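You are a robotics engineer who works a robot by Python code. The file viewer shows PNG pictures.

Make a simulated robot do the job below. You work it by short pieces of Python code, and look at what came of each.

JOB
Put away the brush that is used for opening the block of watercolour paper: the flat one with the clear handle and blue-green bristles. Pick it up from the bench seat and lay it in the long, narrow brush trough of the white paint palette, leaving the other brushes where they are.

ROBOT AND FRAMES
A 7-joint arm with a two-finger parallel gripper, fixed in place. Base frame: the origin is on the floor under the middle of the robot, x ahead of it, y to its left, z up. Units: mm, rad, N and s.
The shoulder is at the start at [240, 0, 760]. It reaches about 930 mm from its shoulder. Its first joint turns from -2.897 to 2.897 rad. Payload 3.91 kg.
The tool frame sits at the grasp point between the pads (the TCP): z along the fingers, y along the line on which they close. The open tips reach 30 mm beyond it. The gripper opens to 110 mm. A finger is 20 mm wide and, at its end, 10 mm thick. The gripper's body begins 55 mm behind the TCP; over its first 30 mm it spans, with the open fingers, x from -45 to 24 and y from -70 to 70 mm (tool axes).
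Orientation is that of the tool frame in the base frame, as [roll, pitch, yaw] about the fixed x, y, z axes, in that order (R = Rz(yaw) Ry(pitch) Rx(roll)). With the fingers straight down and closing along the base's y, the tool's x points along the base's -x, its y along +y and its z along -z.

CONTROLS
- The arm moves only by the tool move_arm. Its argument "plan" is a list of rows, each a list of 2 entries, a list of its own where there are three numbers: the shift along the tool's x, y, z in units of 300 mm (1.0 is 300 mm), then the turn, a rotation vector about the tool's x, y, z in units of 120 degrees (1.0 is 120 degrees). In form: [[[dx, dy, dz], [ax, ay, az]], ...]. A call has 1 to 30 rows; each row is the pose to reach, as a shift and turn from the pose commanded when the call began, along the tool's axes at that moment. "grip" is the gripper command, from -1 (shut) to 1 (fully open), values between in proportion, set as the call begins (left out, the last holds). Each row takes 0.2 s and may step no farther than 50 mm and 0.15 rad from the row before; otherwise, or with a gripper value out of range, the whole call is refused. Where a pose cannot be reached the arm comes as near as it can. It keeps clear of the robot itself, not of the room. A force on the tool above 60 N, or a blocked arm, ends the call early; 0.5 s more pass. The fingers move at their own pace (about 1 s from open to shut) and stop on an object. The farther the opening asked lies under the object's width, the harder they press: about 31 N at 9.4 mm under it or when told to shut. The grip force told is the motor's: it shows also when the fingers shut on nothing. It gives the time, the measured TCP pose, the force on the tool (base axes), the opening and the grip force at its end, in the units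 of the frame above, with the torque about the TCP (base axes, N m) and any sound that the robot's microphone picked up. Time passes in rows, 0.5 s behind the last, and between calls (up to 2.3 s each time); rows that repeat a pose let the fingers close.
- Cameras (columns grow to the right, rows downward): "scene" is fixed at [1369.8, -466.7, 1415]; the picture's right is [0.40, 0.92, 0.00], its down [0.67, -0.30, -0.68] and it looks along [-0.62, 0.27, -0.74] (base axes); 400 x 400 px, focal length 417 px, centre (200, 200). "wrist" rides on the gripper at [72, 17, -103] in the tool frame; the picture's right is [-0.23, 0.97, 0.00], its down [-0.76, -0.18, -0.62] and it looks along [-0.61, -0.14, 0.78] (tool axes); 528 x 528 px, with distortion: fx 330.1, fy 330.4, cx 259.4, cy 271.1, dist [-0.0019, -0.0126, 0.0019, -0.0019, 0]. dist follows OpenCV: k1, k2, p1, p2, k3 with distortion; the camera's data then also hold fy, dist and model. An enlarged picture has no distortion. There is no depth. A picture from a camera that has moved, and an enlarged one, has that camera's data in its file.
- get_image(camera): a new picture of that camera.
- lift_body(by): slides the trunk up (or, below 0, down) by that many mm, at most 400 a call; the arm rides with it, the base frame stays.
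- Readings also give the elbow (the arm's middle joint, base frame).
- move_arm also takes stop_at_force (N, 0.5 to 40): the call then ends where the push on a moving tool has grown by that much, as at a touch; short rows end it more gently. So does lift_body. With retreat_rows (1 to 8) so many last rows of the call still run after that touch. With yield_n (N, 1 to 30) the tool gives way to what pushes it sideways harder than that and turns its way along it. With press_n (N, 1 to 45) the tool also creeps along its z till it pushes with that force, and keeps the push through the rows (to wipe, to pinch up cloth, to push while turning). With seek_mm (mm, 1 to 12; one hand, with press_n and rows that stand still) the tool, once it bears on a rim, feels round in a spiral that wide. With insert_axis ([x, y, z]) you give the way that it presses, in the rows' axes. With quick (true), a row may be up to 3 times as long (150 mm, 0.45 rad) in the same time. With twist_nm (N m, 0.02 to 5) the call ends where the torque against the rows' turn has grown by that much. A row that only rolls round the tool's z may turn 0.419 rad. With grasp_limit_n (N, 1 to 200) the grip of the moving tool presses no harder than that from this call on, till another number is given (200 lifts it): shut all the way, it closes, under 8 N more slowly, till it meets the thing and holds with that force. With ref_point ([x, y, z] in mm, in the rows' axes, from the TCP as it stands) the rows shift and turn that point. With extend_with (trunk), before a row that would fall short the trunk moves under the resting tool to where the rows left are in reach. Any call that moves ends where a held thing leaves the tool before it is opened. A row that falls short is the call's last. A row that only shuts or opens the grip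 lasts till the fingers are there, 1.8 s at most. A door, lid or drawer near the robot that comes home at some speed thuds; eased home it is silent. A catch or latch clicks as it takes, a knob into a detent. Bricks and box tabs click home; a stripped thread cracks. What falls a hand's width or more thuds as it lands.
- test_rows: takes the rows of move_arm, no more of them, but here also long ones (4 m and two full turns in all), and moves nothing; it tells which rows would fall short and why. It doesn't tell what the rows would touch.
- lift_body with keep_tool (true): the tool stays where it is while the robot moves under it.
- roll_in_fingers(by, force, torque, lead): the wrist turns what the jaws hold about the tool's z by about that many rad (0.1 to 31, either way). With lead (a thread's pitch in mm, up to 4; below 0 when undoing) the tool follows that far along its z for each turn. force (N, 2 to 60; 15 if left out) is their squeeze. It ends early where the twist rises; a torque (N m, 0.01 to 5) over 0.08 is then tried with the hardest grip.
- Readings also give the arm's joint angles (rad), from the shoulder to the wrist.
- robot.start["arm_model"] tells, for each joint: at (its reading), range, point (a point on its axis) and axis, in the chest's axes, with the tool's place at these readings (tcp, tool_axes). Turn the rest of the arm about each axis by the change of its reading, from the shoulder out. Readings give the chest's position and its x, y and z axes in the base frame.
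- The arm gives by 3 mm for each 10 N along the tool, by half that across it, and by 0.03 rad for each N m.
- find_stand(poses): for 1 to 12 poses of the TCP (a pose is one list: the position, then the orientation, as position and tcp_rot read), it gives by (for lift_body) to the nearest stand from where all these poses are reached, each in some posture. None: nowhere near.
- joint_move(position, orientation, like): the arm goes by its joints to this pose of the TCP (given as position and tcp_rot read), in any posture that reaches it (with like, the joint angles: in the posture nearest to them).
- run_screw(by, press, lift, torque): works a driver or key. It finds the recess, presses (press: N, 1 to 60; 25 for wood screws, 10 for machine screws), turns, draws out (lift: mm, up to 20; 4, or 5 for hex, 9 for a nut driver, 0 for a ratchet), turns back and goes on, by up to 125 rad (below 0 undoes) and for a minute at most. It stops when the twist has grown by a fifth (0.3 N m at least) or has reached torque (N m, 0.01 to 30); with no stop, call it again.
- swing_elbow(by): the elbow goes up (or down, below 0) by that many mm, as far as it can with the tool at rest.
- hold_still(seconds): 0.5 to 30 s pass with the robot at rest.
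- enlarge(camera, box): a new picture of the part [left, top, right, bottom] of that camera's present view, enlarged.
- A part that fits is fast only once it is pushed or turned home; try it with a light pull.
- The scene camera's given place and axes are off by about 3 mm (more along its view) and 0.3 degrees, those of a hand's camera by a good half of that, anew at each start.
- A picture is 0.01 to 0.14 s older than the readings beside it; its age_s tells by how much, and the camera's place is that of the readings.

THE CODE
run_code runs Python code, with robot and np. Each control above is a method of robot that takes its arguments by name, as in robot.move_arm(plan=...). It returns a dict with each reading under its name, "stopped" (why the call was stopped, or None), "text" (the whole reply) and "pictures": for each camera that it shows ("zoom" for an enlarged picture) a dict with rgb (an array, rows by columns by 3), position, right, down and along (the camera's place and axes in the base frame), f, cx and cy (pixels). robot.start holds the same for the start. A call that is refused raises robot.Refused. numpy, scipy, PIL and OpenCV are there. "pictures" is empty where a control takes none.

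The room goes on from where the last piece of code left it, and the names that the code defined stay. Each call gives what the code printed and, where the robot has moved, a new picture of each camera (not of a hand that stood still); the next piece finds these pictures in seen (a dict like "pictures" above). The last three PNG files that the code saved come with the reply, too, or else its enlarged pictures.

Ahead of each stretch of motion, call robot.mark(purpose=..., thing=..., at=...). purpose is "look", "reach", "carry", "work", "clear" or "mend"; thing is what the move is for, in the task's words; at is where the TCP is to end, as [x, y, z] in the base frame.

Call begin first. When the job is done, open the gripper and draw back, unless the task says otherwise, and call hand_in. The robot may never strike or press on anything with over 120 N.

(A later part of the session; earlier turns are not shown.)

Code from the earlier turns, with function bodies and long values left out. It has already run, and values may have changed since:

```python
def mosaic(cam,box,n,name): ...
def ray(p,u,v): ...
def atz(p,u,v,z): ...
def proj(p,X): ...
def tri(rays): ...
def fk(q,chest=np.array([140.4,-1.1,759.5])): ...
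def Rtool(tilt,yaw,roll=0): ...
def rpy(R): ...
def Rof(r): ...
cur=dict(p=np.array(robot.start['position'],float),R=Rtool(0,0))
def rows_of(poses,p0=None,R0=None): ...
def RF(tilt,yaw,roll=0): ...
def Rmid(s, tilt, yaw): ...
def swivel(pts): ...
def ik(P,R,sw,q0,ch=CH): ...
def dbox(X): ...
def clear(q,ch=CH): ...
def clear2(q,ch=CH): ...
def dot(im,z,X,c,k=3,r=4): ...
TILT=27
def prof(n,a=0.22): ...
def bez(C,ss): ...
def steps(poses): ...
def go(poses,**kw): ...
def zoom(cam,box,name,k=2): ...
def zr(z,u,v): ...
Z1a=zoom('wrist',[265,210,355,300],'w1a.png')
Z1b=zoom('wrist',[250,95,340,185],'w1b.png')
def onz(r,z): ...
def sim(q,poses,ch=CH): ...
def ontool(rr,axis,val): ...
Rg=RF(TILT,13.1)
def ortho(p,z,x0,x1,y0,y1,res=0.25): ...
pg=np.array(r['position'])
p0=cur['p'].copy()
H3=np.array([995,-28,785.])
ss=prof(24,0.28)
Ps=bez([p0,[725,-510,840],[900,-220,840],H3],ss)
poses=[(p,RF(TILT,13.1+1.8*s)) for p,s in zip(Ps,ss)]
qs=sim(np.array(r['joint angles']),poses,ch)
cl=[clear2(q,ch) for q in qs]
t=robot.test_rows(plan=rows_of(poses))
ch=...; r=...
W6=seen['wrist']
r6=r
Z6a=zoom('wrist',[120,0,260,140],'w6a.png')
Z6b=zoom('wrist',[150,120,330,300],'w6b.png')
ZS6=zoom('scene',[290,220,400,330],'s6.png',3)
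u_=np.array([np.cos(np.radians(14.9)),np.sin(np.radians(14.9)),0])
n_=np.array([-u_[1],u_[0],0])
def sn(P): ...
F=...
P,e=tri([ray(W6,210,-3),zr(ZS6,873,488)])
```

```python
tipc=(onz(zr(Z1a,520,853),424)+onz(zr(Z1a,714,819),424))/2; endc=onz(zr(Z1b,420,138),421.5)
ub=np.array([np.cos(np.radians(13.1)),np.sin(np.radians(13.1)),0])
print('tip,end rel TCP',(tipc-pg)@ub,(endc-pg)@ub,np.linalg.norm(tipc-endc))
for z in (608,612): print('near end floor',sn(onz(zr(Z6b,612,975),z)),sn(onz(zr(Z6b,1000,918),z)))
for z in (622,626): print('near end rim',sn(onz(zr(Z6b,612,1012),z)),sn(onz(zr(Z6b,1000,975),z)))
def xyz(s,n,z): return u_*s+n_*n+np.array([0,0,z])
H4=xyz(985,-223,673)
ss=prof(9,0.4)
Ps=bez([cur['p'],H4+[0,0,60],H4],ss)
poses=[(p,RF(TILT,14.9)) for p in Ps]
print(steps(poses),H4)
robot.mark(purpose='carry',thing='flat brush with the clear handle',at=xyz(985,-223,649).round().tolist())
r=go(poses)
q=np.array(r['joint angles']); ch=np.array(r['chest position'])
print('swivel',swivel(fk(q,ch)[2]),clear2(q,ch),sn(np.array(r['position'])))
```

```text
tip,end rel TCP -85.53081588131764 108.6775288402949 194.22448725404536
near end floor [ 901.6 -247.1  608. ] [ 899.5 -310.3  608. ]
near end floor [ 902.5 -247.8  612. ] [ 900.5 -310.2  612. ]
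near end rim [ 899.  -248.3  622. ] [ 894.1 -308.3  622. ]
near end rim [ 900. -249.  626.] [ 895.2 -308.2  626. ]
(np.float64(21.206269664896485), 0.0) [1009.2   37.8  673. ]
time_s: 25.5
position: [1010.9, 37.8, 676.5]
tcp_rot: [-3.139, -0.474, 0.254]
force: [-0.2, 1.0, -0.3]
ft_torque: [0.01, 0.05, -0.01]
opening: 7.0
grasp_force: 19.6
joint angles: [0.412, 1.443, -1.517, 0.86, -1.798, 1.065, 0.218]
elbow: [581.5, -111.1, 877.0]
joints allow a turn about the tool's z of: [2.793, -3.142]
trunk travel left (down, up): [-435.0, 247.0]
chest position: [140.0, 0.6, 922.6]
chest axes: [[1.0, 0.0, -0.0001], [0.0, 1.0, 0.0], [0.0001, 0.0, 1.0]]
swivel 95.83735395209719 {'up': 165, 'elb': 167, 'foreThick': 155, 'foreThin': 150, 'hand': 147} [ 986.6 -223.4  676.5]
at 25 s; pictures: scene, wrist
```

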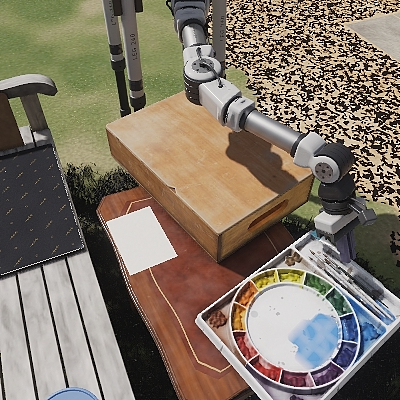

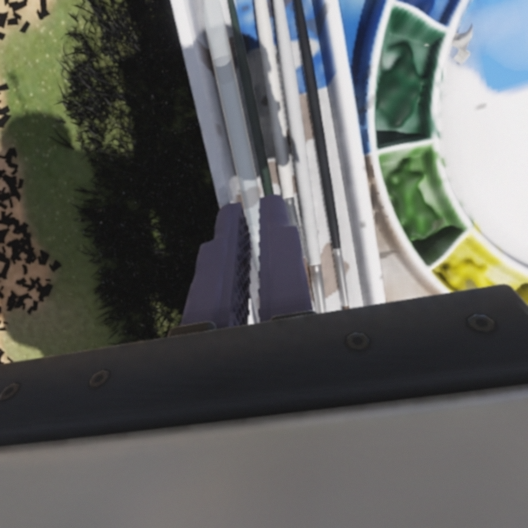

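```python
W7=seen['wrist']; r7=r
Z7a=zoom('wrist',[190,120,400,330],'w7a.png')
Z7b=zoom('wrist',[160,0,360,200],'w7b.png')
ZS7=zoom('scene',[290,220,400,330],'s7.png',3)
print(Z7a['position'])
```

```text
[1033.3   24.6  801.5]
at 25 s; pictures: w7a.png, w7b.png, s7.png
```

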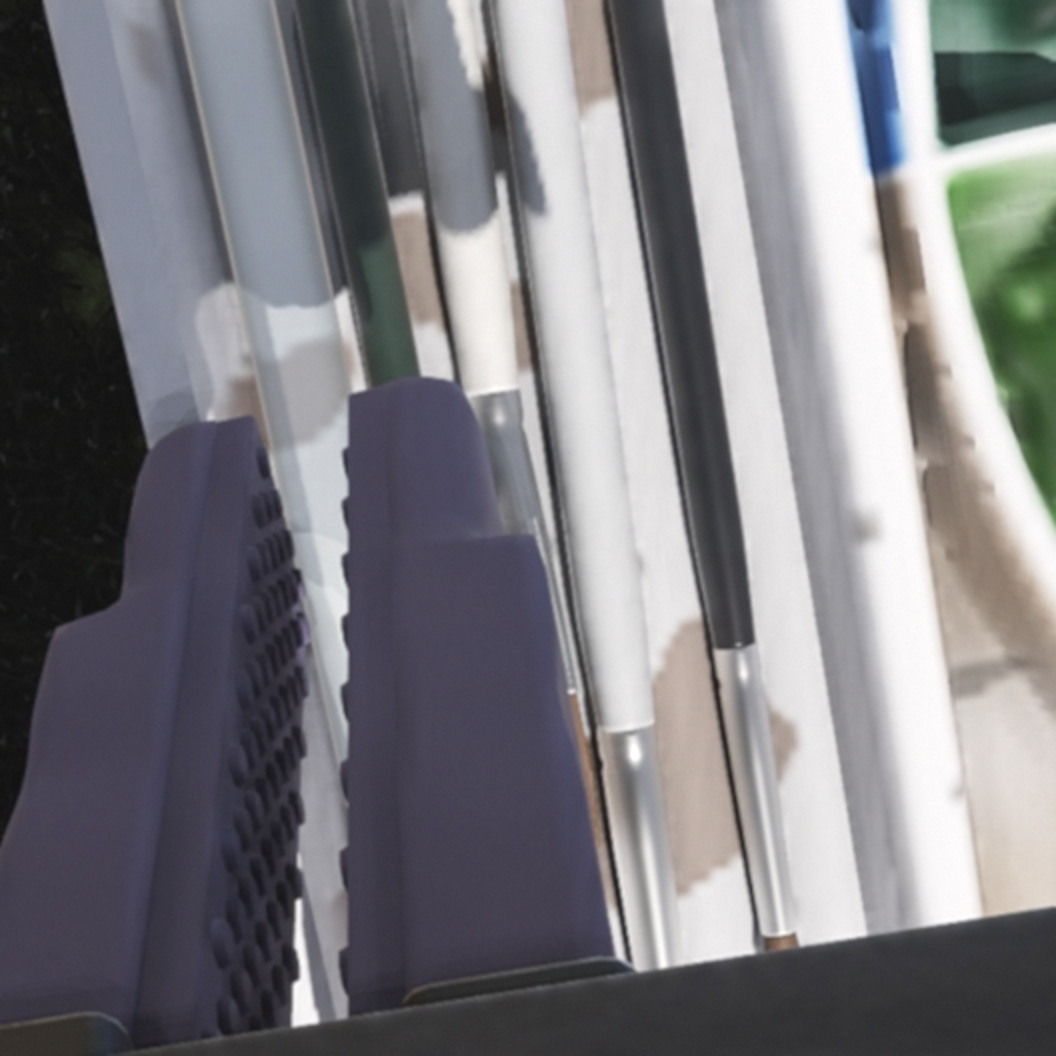

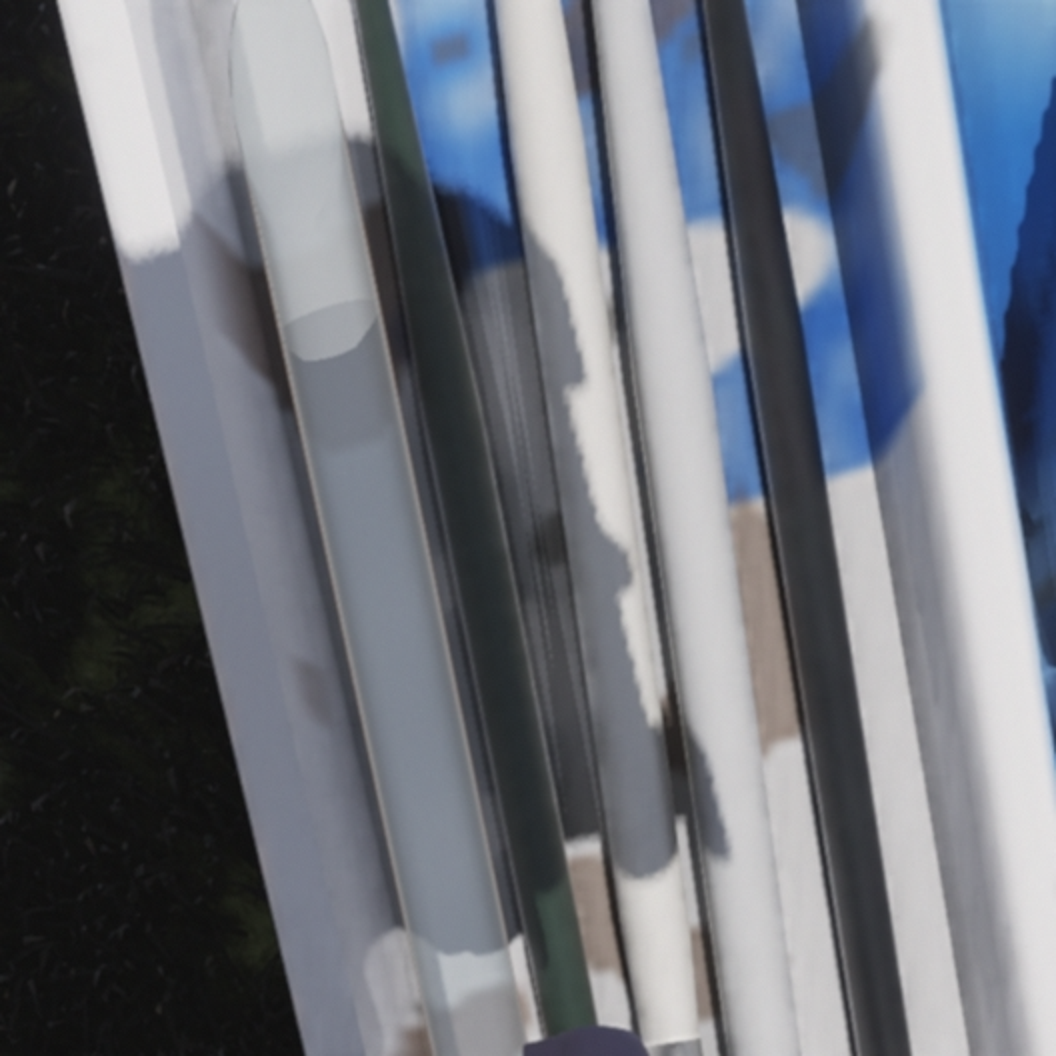

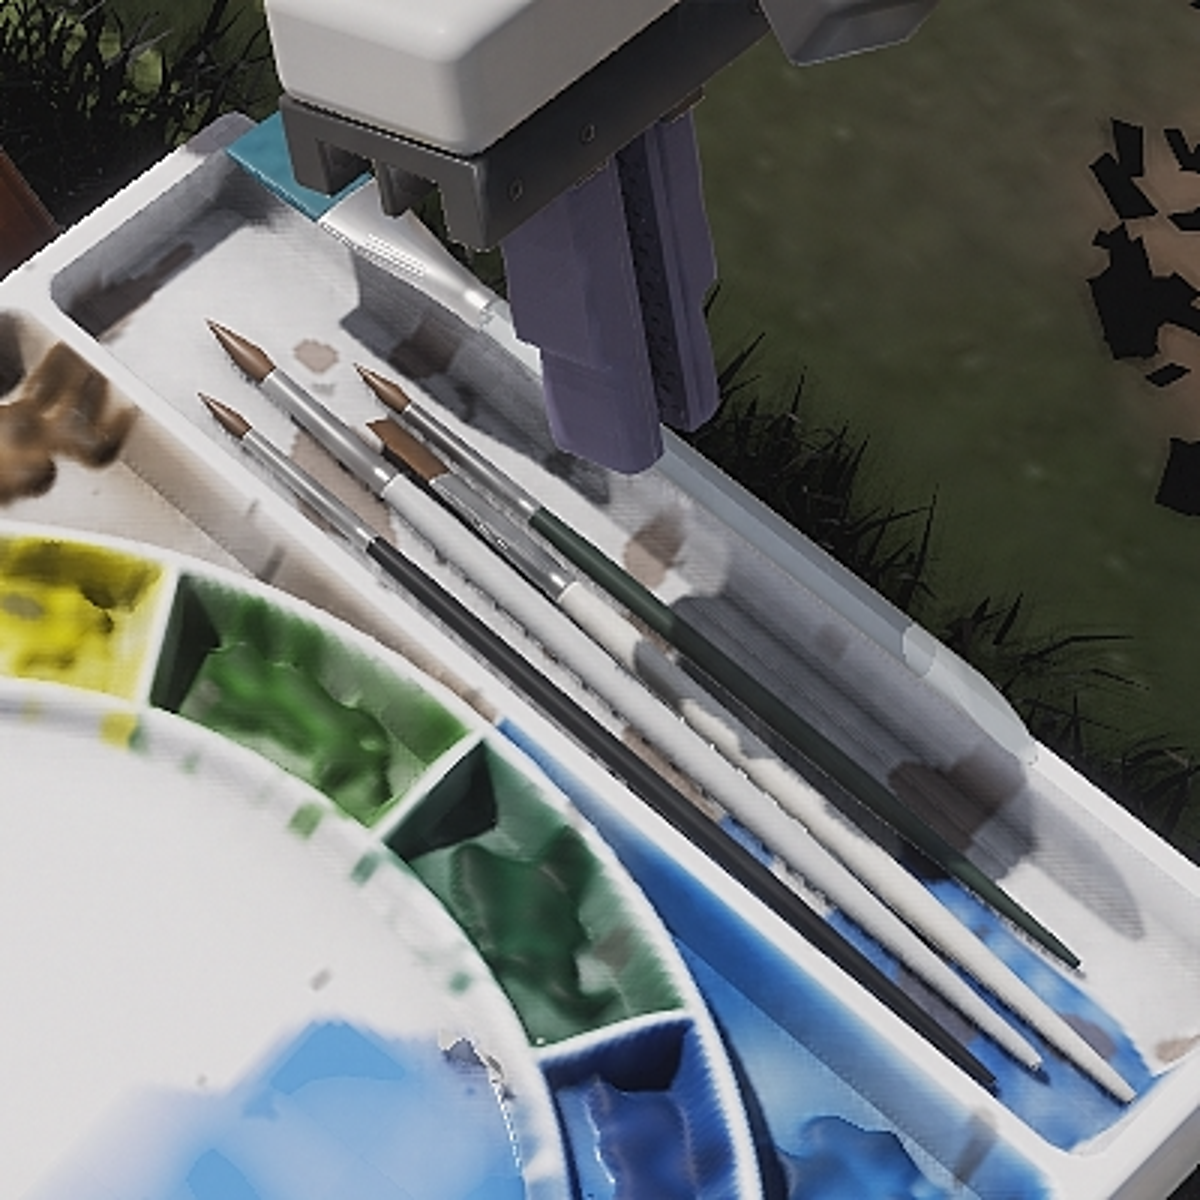

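```python
F={'blk_fer':(zr(Z6b,580,518),zr(Z7a,735,647),zr(ZS6,371,543)),'blue_edge':(zr(Z6b,642,172),zr(Z7a,888,178),zr(ZS6,500,718)),
'flat_fer':(zr(Z6b,400,330),zr(Z7a,495,392),zr(ZS7,566,590)),'floor_brown':(zr(Z6b,460,127),zr(Z7a,598,103),None),'floor_spot':(zr(Z6a,520,462),zr(Z7b,450,47),None),
'wallspot':(zr(Z6a,408,1015),zr(Z7b,311,690),zr(ZS7,830,640)),'greencorner':(zr(Z6b,688,170),zr(Z7a,947,182),zr(ZS7,470,735)),'rimspot':(zr(Z6b,646,425),zr(Z7a,866,525),None),
'blue/brown':(zr(Z6a,770,852),zr(Z7b,745,503),None)}
for k,v in F.items():
    P,e=tri(v[:2]); s=''
    if v[2] is not None: s=(sn(onz(v[2],P[2]))-sn(P))
    print(k,sn(P),e,'scene-minus-wrist',s)
# lines along the trough: (n,z) from two wrist views
def line2(ra,rb):
    A=[];b=[]
    for o,d in (ra,rb):
        o2=np.array([o@n_,o[2]]); d2=np.array([d@n_,d[2]]); m=np.array([d2[1],-d2[0]]); A.append(m); b.append(m@o2)
    return np.linalg.solve(A,b).round(1)
print('outer edge',line2(zr(Z6b,100,210),zr(Z7a,75,130)),line2(zr(Z6a,280,850),zr(Z7b,190,550)))
print('inner rim edge',line2(zr(Z6b,140,200),zr(Z7a,135,110)),line2(zr(Z6a,345,850),zr(Z7b,250,550)))
print('green axis',line2(zr(Z6b,305,200),zr(Z7a,348,130)),line2(zr(Z6a,545,860),zr(Z7b,480,560)))
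for z in (606,610,614): print(z,'green sides',sn(onz(zr(Z7b,456,560),z)),sn(onz(zr(Z7b,508,550),z)),'near floor edge',sn(onz(zr(Z7a,790,470),z)), 'far floor',sn(onz(zr(Z6b,200,200),z)))
pm=np.array(r7['position']); Rm=Rof(r7['tcp_rot'])
print('TCP',sn(pm))
zb=pm[2]-27
print('held handle',sn(onz(zr(Z7b,328,320),zb)),sn(onz(zr(Z7b,455,900),zb)),sn(onz(zr(Z7b,275,10),zb)))
for z in (zb-2,zb,zb+2): print('bristle corner',z,sn(onz(zr(ZS7,227,151),z)),'handle end',sn(onz(zr(ZS7,1030,763),z-3)))
for z in (607,611): print('scene end floor',z,sn(onz(zr(ZS7,215,205),z)),sn(onz(zr(ZS7,140,270),z)),'tips',sn(onz(zr(ZS7,356,364),z+3)),sn(onz(zr(ZS7,207,320),z+3)))
for z in (622,626): print('scene end rim',z,sn(onz(zr(ZS7,205,158),z)),sn(onz(zr(ZS7,100,238),z)))
```

```text
blk_fer [ 974.6 -259.1  617.4] [0.23, 0.23] scene-minus-wrist [-3.4 -2.   0. ]
blue_edge [1018.9 -279.4  629.9] [0.1, 0.1] scene-minus-wrist [-1.6 -2.   0. ]
flat_fer [1007.1 -238.6  618.4] [0.15, 0.15] scene-minus-wrist [-3.4 -0.8  0. ]
floor_brown [1032.8 -254.3  620.4] [0.54, 0.54] scene-minus-wrist 
floor_spot [1103.5 -235.   614.9] [0.09, 0.09] scene-minus-wrist 
wallspot [1047.3 -210.3  625.9] [0.23, 0.23] scene-minus-wrist [-1.2 -2.5  0. ]
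greencorner [1017.8 -285.5  627.2] [0.23, 0.23] scene-minus-wrist [-2.3 -1.8  0. ]
rimspot [ 985.8 -272.9  627.3] [0.58, 0.58] scene-minus-wrist 
blue/brown [1055.1 -254.7  622.3] [0.01, 0.01] scene-minus-wrist 
outer edge [-203.9  635.6] [-204.2  636.8]
inner rim edge [-210.4  636.9] [-207.   623.5]
green axis [-228.5  617. ] [-228.7  620.2]
606 green sides [1061.4 -225.1  606. ] [1061.1 -230.8  606. ] near floor edge [ 991.9 -269.6  606. ] far floor [1034.1 -209.6  606. ]
610 green sides [1060.3 -225.5  610. ] [1059.9 -231.   610. ] near floor edge [ 992.1 -269.1  610. ] far floor [1033.3 -210.8  610. ]
614 green sides [1059.1 -225.8  614. ] [1058.8 -231.2  614. ] near floor edge [ 992.4 -268.5  614. ] far floor [1032.5 -212.   614. ]
TCP [ 986.6 -223.4  676.5]
held handle [1068.9 -222.5  649.5] [1022.5 -223.   649.5] [1091.2 -223.4  649.5]
bristle corner 647.5 [ 896.2 -228.8  647.5] handle end [1090.5 -219.4  644.5]
bristle corner 649.5 [ 897.  -230.3  649.5] handle end [1090.8 -221.   646.5]
bristle corner 651.5 [ 897.8 -231.8  651.5] handle end [1091.1 -222.5  648.5]
scene end floor 607 [ 888.5 -212.1  607. ] [ 890.2 -238.6  607. ] tips [ 937.3 -223.2  610. ] [ 909.5 -239.5  610. ]
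scene end floor 611 [ 890.1 -215.1  611. ] [ 891.8 -241.4  611. ] tips [ 938.6 -226.1  614. ] [ 911.  -242.3  614. ]
scene end rim 622 [ 884.3 -215.   622. ] [ 884.8 -249.4  622. ]
scene end rim 626 [ 885.9 -217.9  626. ] [ 886.4 -252.2  626. ]
at 25 s; pictures: none, as the robot has not moved
```

```python
p0=cur['p'].copy(); Rp=RF(TILT,14.9)
dzs=[-2,-5.5,-9.5,-13,-16,-18.2,-20,-21.3,-22.4,-23.3,-24]
poses=[]
for i,dz in enumerate(dzs):
    s=min(1,(i+1)/4); poses.append((p0+xyz(2.0*s,-1.7*s,dz),Rp))
robot.mark(purpose='carry',thing='flat brush with the clear handle',at=xyz(988.6,-225.1,652.5).round().tolist())
r=go(poses,stop_at_force=2.5)
print(sn(np.array(r['position'])))
Z8=zoom('wrist',[150,90,390,330],'w8.png')
ZS8=zoom('scene',[290,220,400,330],'s8.png',3)
```

```text
time_s: 28.1
position: [1010.2, 36.6, 650.7]
tcp_rot: [-3.137, -0.474, 0.254]
force: [-0.6, 0.3, 0.1]
ft_torque: [-0.03, 0.02, 0.02]
opening: 7.0
grasp_force: 19.4
joint angles: [0.4, 1.412, -1.529, 0.829, -1.805, 1.03, 0.202]
elbow: [582.2, -104.4, 865.9]
joints allow a turn about the tool's z of: [2.793, -3.142]
trunk travel left (down, up): [-435.0, 247.0]
chest position: [139.9, 0.6, 922.6]
chest axes: [[1.0, 0.0, -0.0001], [0.0, 1.0, 0.0], [0.0001, 0.0, 1.0]]
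[ 985.6 -224.4  650.7]
at 28 s; pictures: scene, wrist, w8.png, s8.png
```

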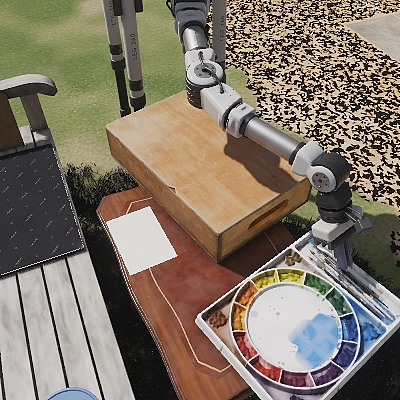

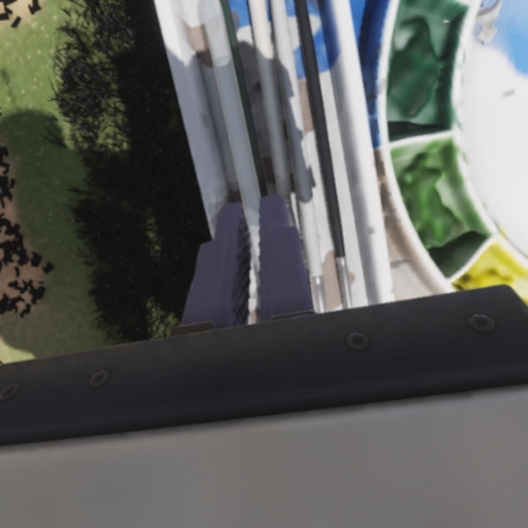

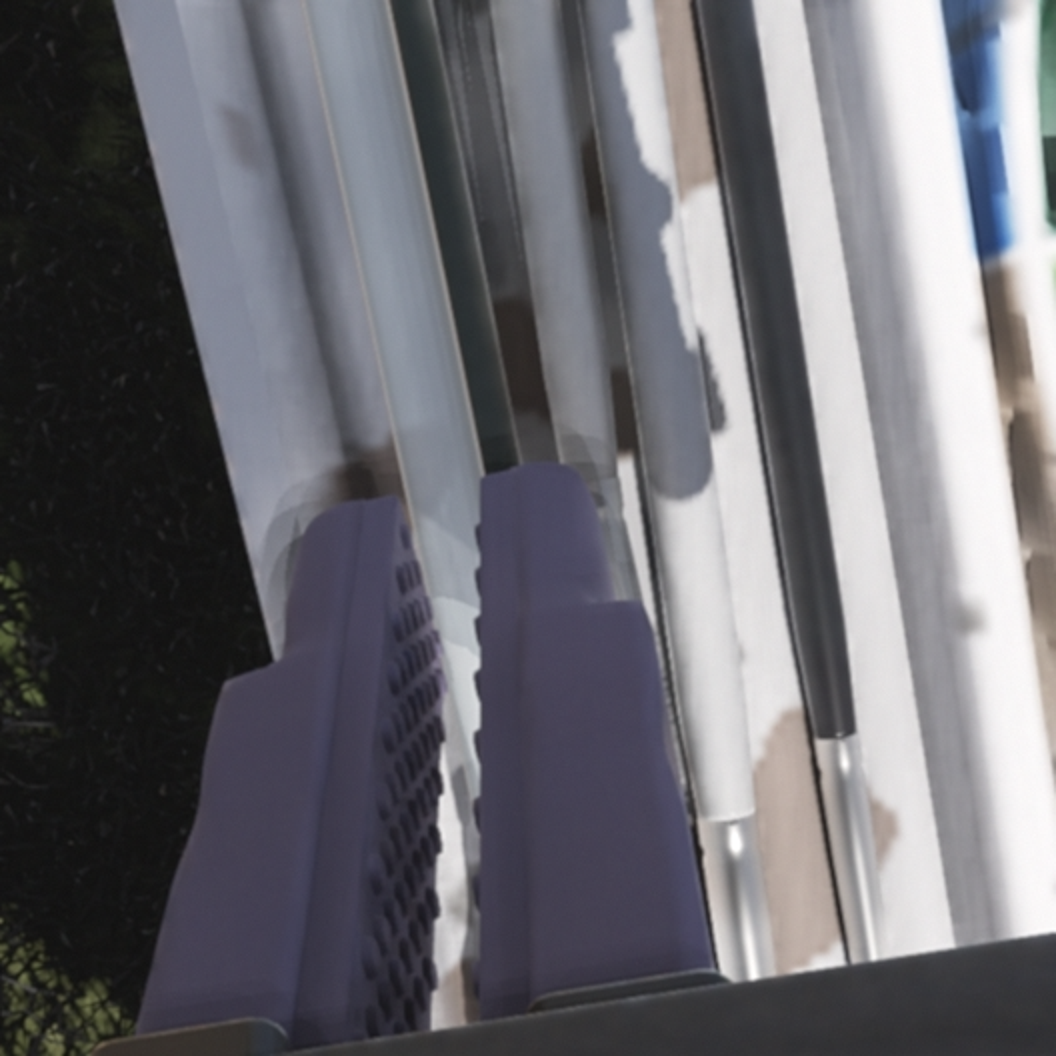

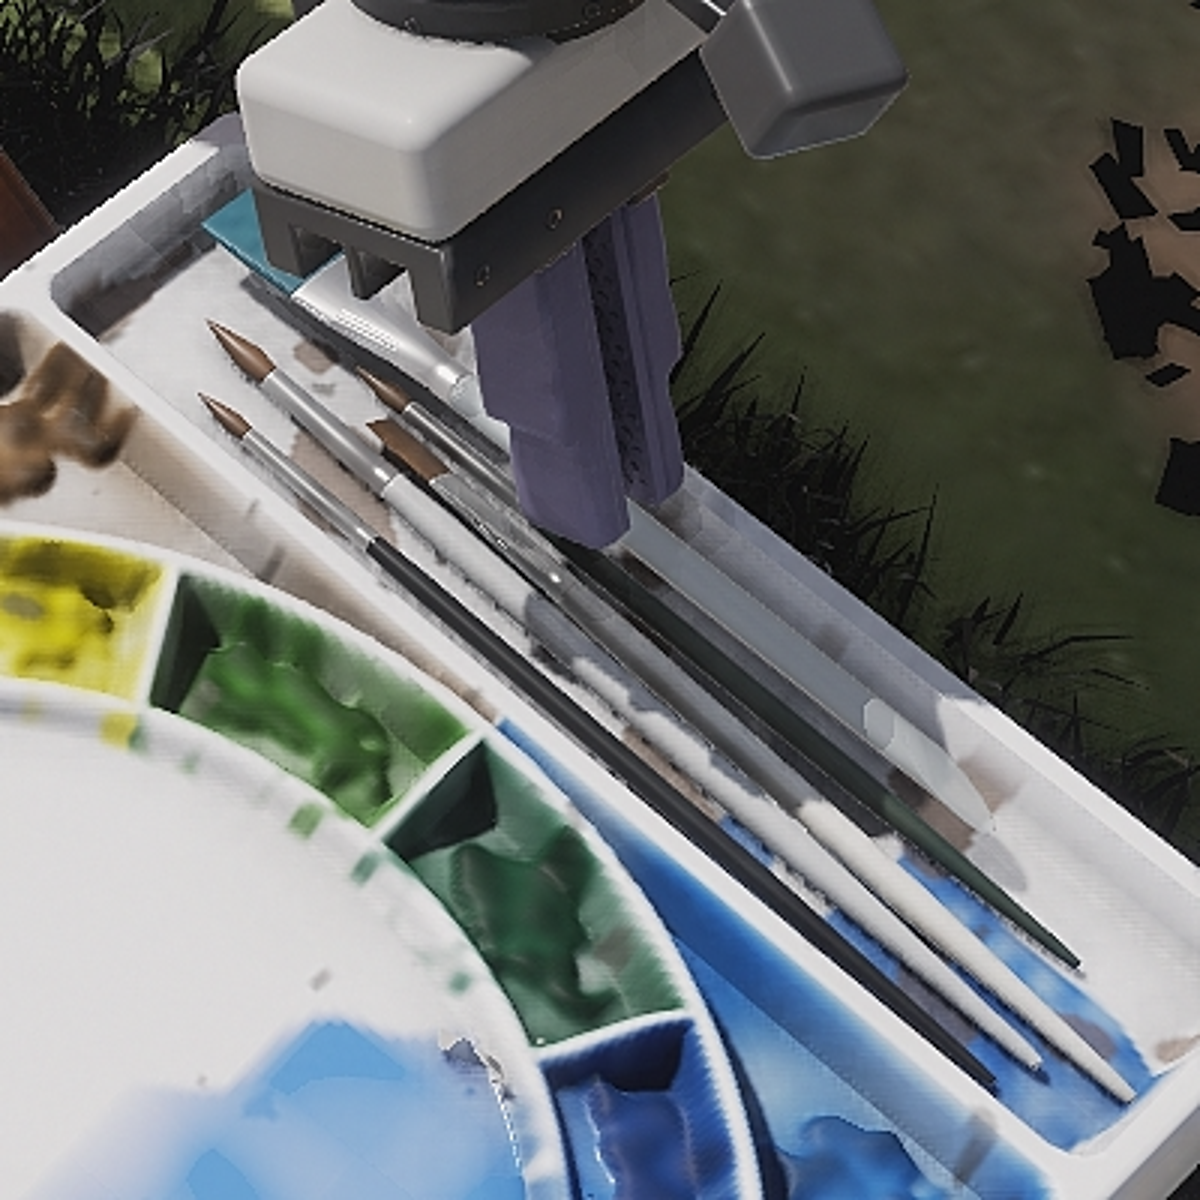

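```python
robot.mark(purpose='clear',thing='flat brush with the clear handle',at=[1010,36,650])
pl=cur['p']+xyz(0,-0.5,-0.5)
r=go([(pl,Rp)]*4,grip=-1+2*11.5/110)
print(sn(np.array(r['position'])))
Z9=zoom('wrist',[150,0,480,330],'w9.png')
ZS9=zoom('scene',[290,220,400,330],'s9.png',3)
```

```text
time_s: 29.5
position: [1010.3, 36.4, 650.7]
tcp_rot: [-3.139, -0.474, 0.254]
force: [0.9, -1.1, -0.1]
mean force: [0.24, -0.62, -0.18]
ft_torque: [-0.03, 0.02, 0.02]
opening: 11.7
grasp_force: 0.0
joint angles: [0.4, 1.412, -1.529, 0.829, -1.806, 1.03, 0.202]
elbow: [582.2, -104.4, 865.9]
joints allow a turn about the tool's z of: [2.793, -3.142]
trunk travel left (down, up): [-435.0, 247.0]
chest position: [139.9, 0.6, 922.6]
chest axes: [[1.0, 0.0, 0.0], [0.0, 1.0, 0.0], [0.0, 0.0, 1.0]]
[ 985.7 -224.6  650.7]
at 30 s; pictures: scene, wrist, w9.png, s9.png
```

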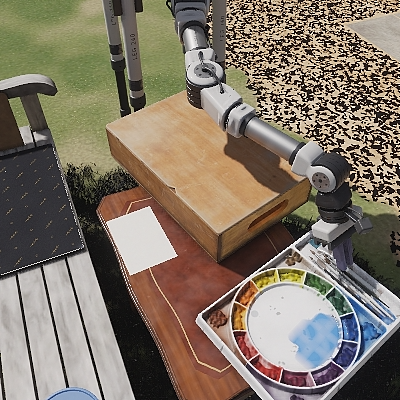

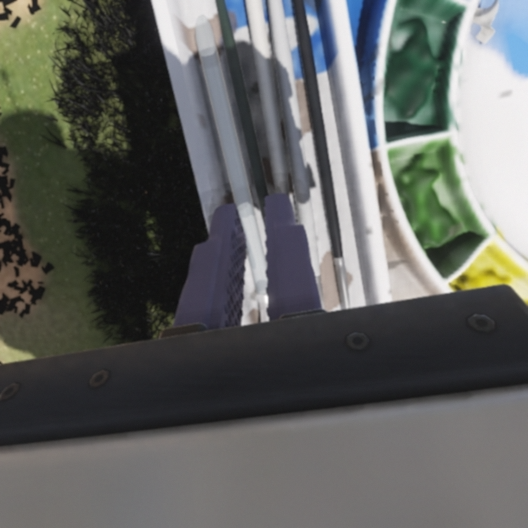

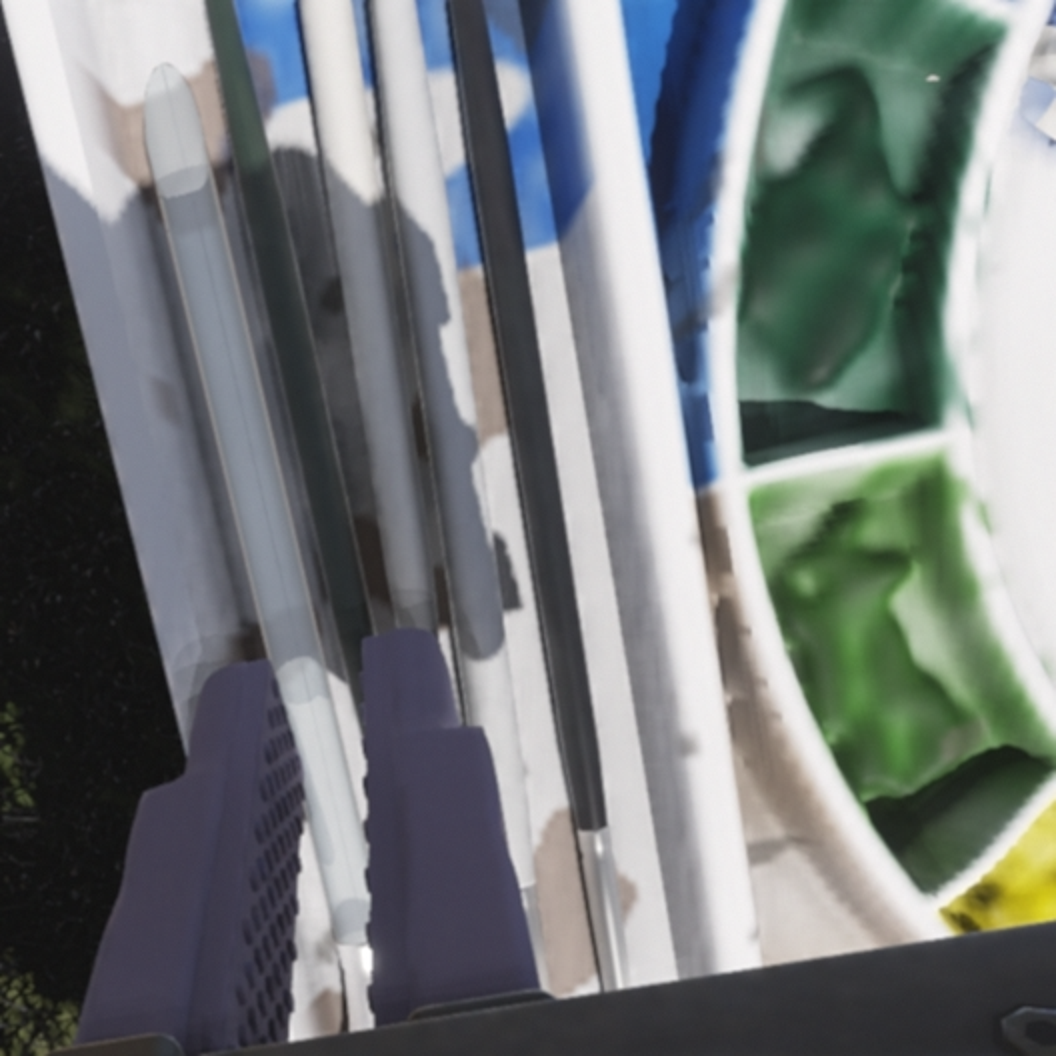

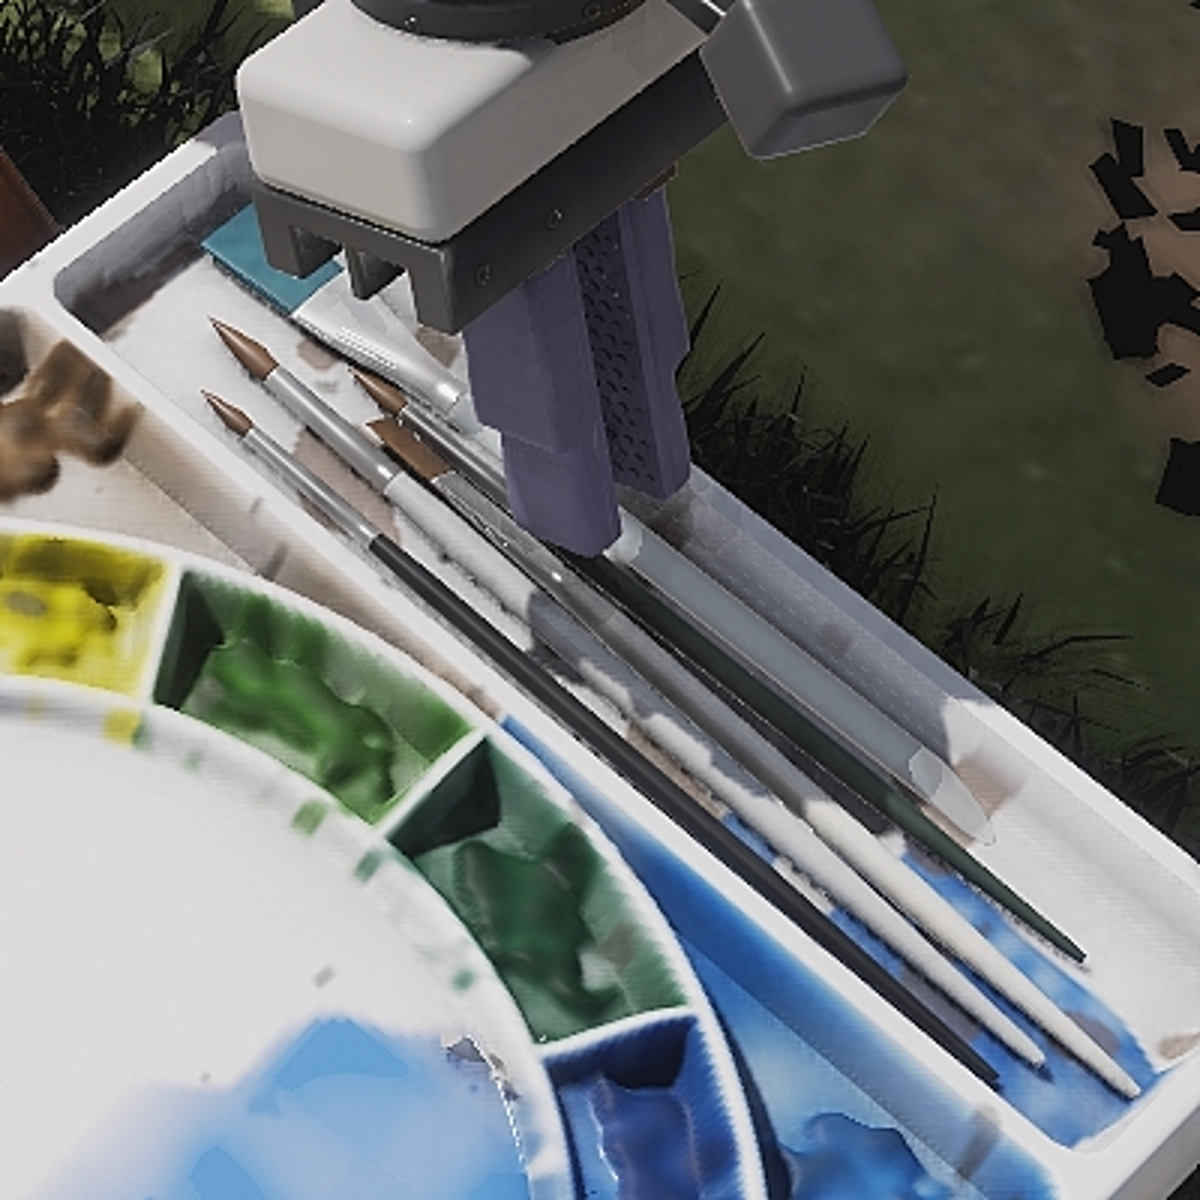

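```python
p0=cur['p'].copy()
End=p0+xyz(-45,-15,170)
robot.mark(purpose='clear',thing='flat brush with the clear handle',at=End.round().tolist())
r=go([(p0+xyz(0,dn,dz),Rp) for dn,dz in ((-0.7,3),(-1,10),(-1,22),(-1,38))])
if r['stopped'] is None:
    ss=prof(7,0.4)
    Ps=bez([cur['p'],cur['p']+[0,0,60],End],ss)
    r=go([(p,Rp) for p in Ps],grip=1)
ZS10=zoom('scene',[290,220,400,330],'s10.png',3)
Z10=zoom('wrist',[100,0,400,300],'w10.png')
```

```text
time_s: 30.8
position: [1010.7, 34.2, 689.9]
tcp_rot: [-3.137, -0.474, 0.254]
force: [-0.2, 0.3, 0.3]
ft_torque: [0.01, -0.04, -0.01]
opening: 11.8
grasp_force: 0.0
joint angles: [0.417, 1.463, -1.511, 0.867, -1.785, 1.084, 0.215]
elbow: [582.4, -113.0, 884.3]
joints allow a turn about the tool's z of: [2.793, -3.142]
trunk travel left (down, up): [-435.0, 247.0]
chest position: [139.9, 0.6, 922.6]
chest axes: [[1.0, 0.0, -0.0001], [0.0, 1.0, 0.0], [0.0001, 0.0, 1.0]]
time_s: 32.5
position: [971.9, 8.9, 819.6]
tcp_rot: [-3.134, -0.472, 0.251]
force: [1.0, -0.5, 0.0]
ft_torque: [-0.01, 0.0, 0.0]
opening: 109.7
grasp_force: 0.1
joint angles: [0.585, 1.641, -1.426, 1.122, -1.7, 1.276, 0.298]
elbow: [559.0, -167.5, 946.2]
joints allow a turn about the tool's z of: [2.793, -3.316]
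trunk travel left (down, up): [-435.0, 247.0]
chest position: [140.4, 0.0, 914.8]
chest axes: [[1.0, 0.0, 0.0], [0.0, 1.0, 0.0], [0.0, 0.0, 1.0]]
at 33 s; pictures: scene, wrist, s10.png, w10.png
```

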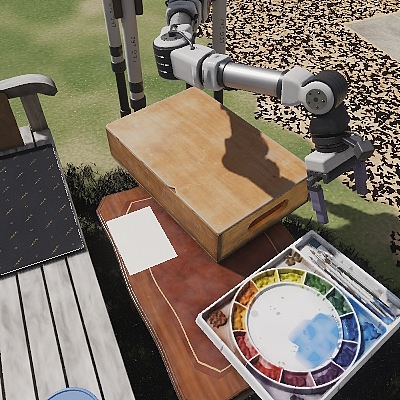

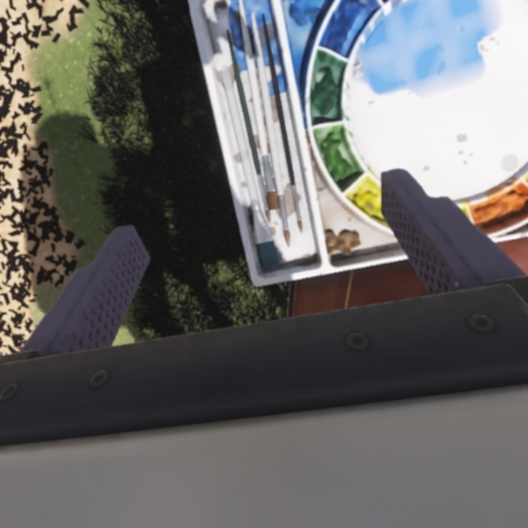

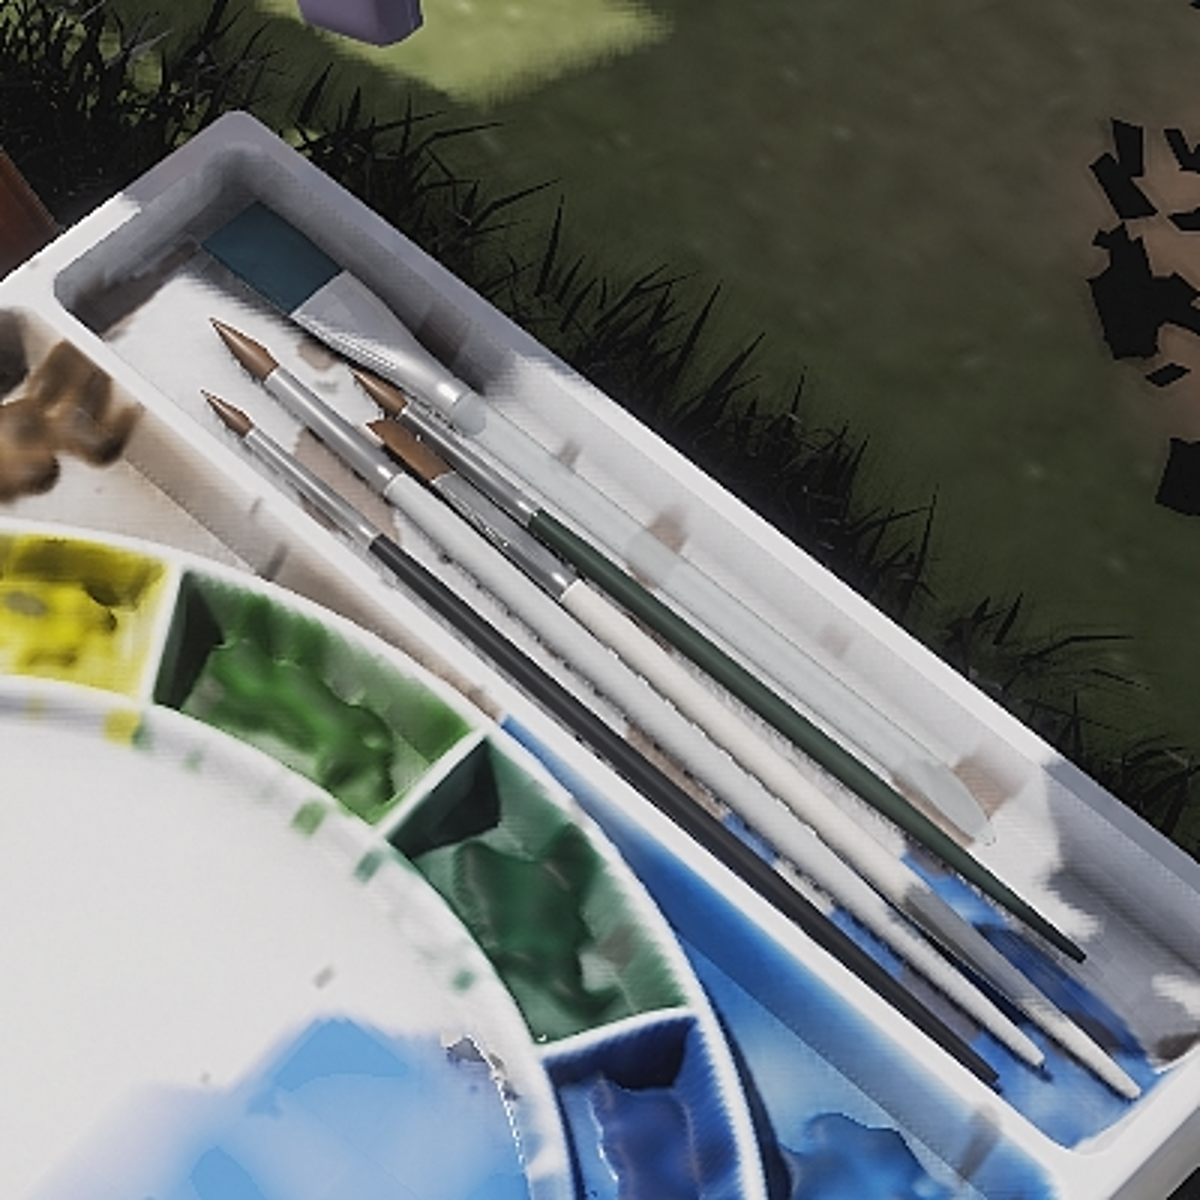

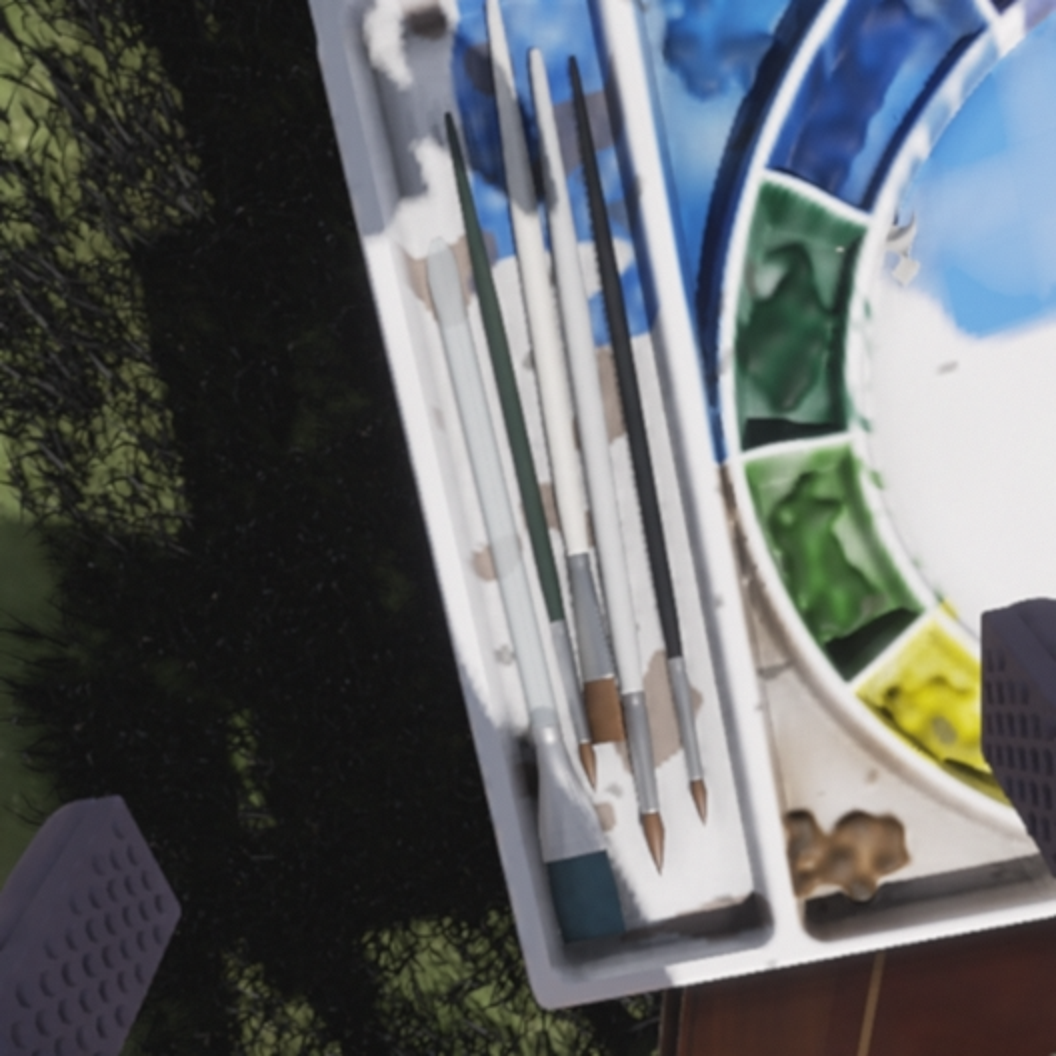

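Request:
hand_in()

```text
Handed in.
```

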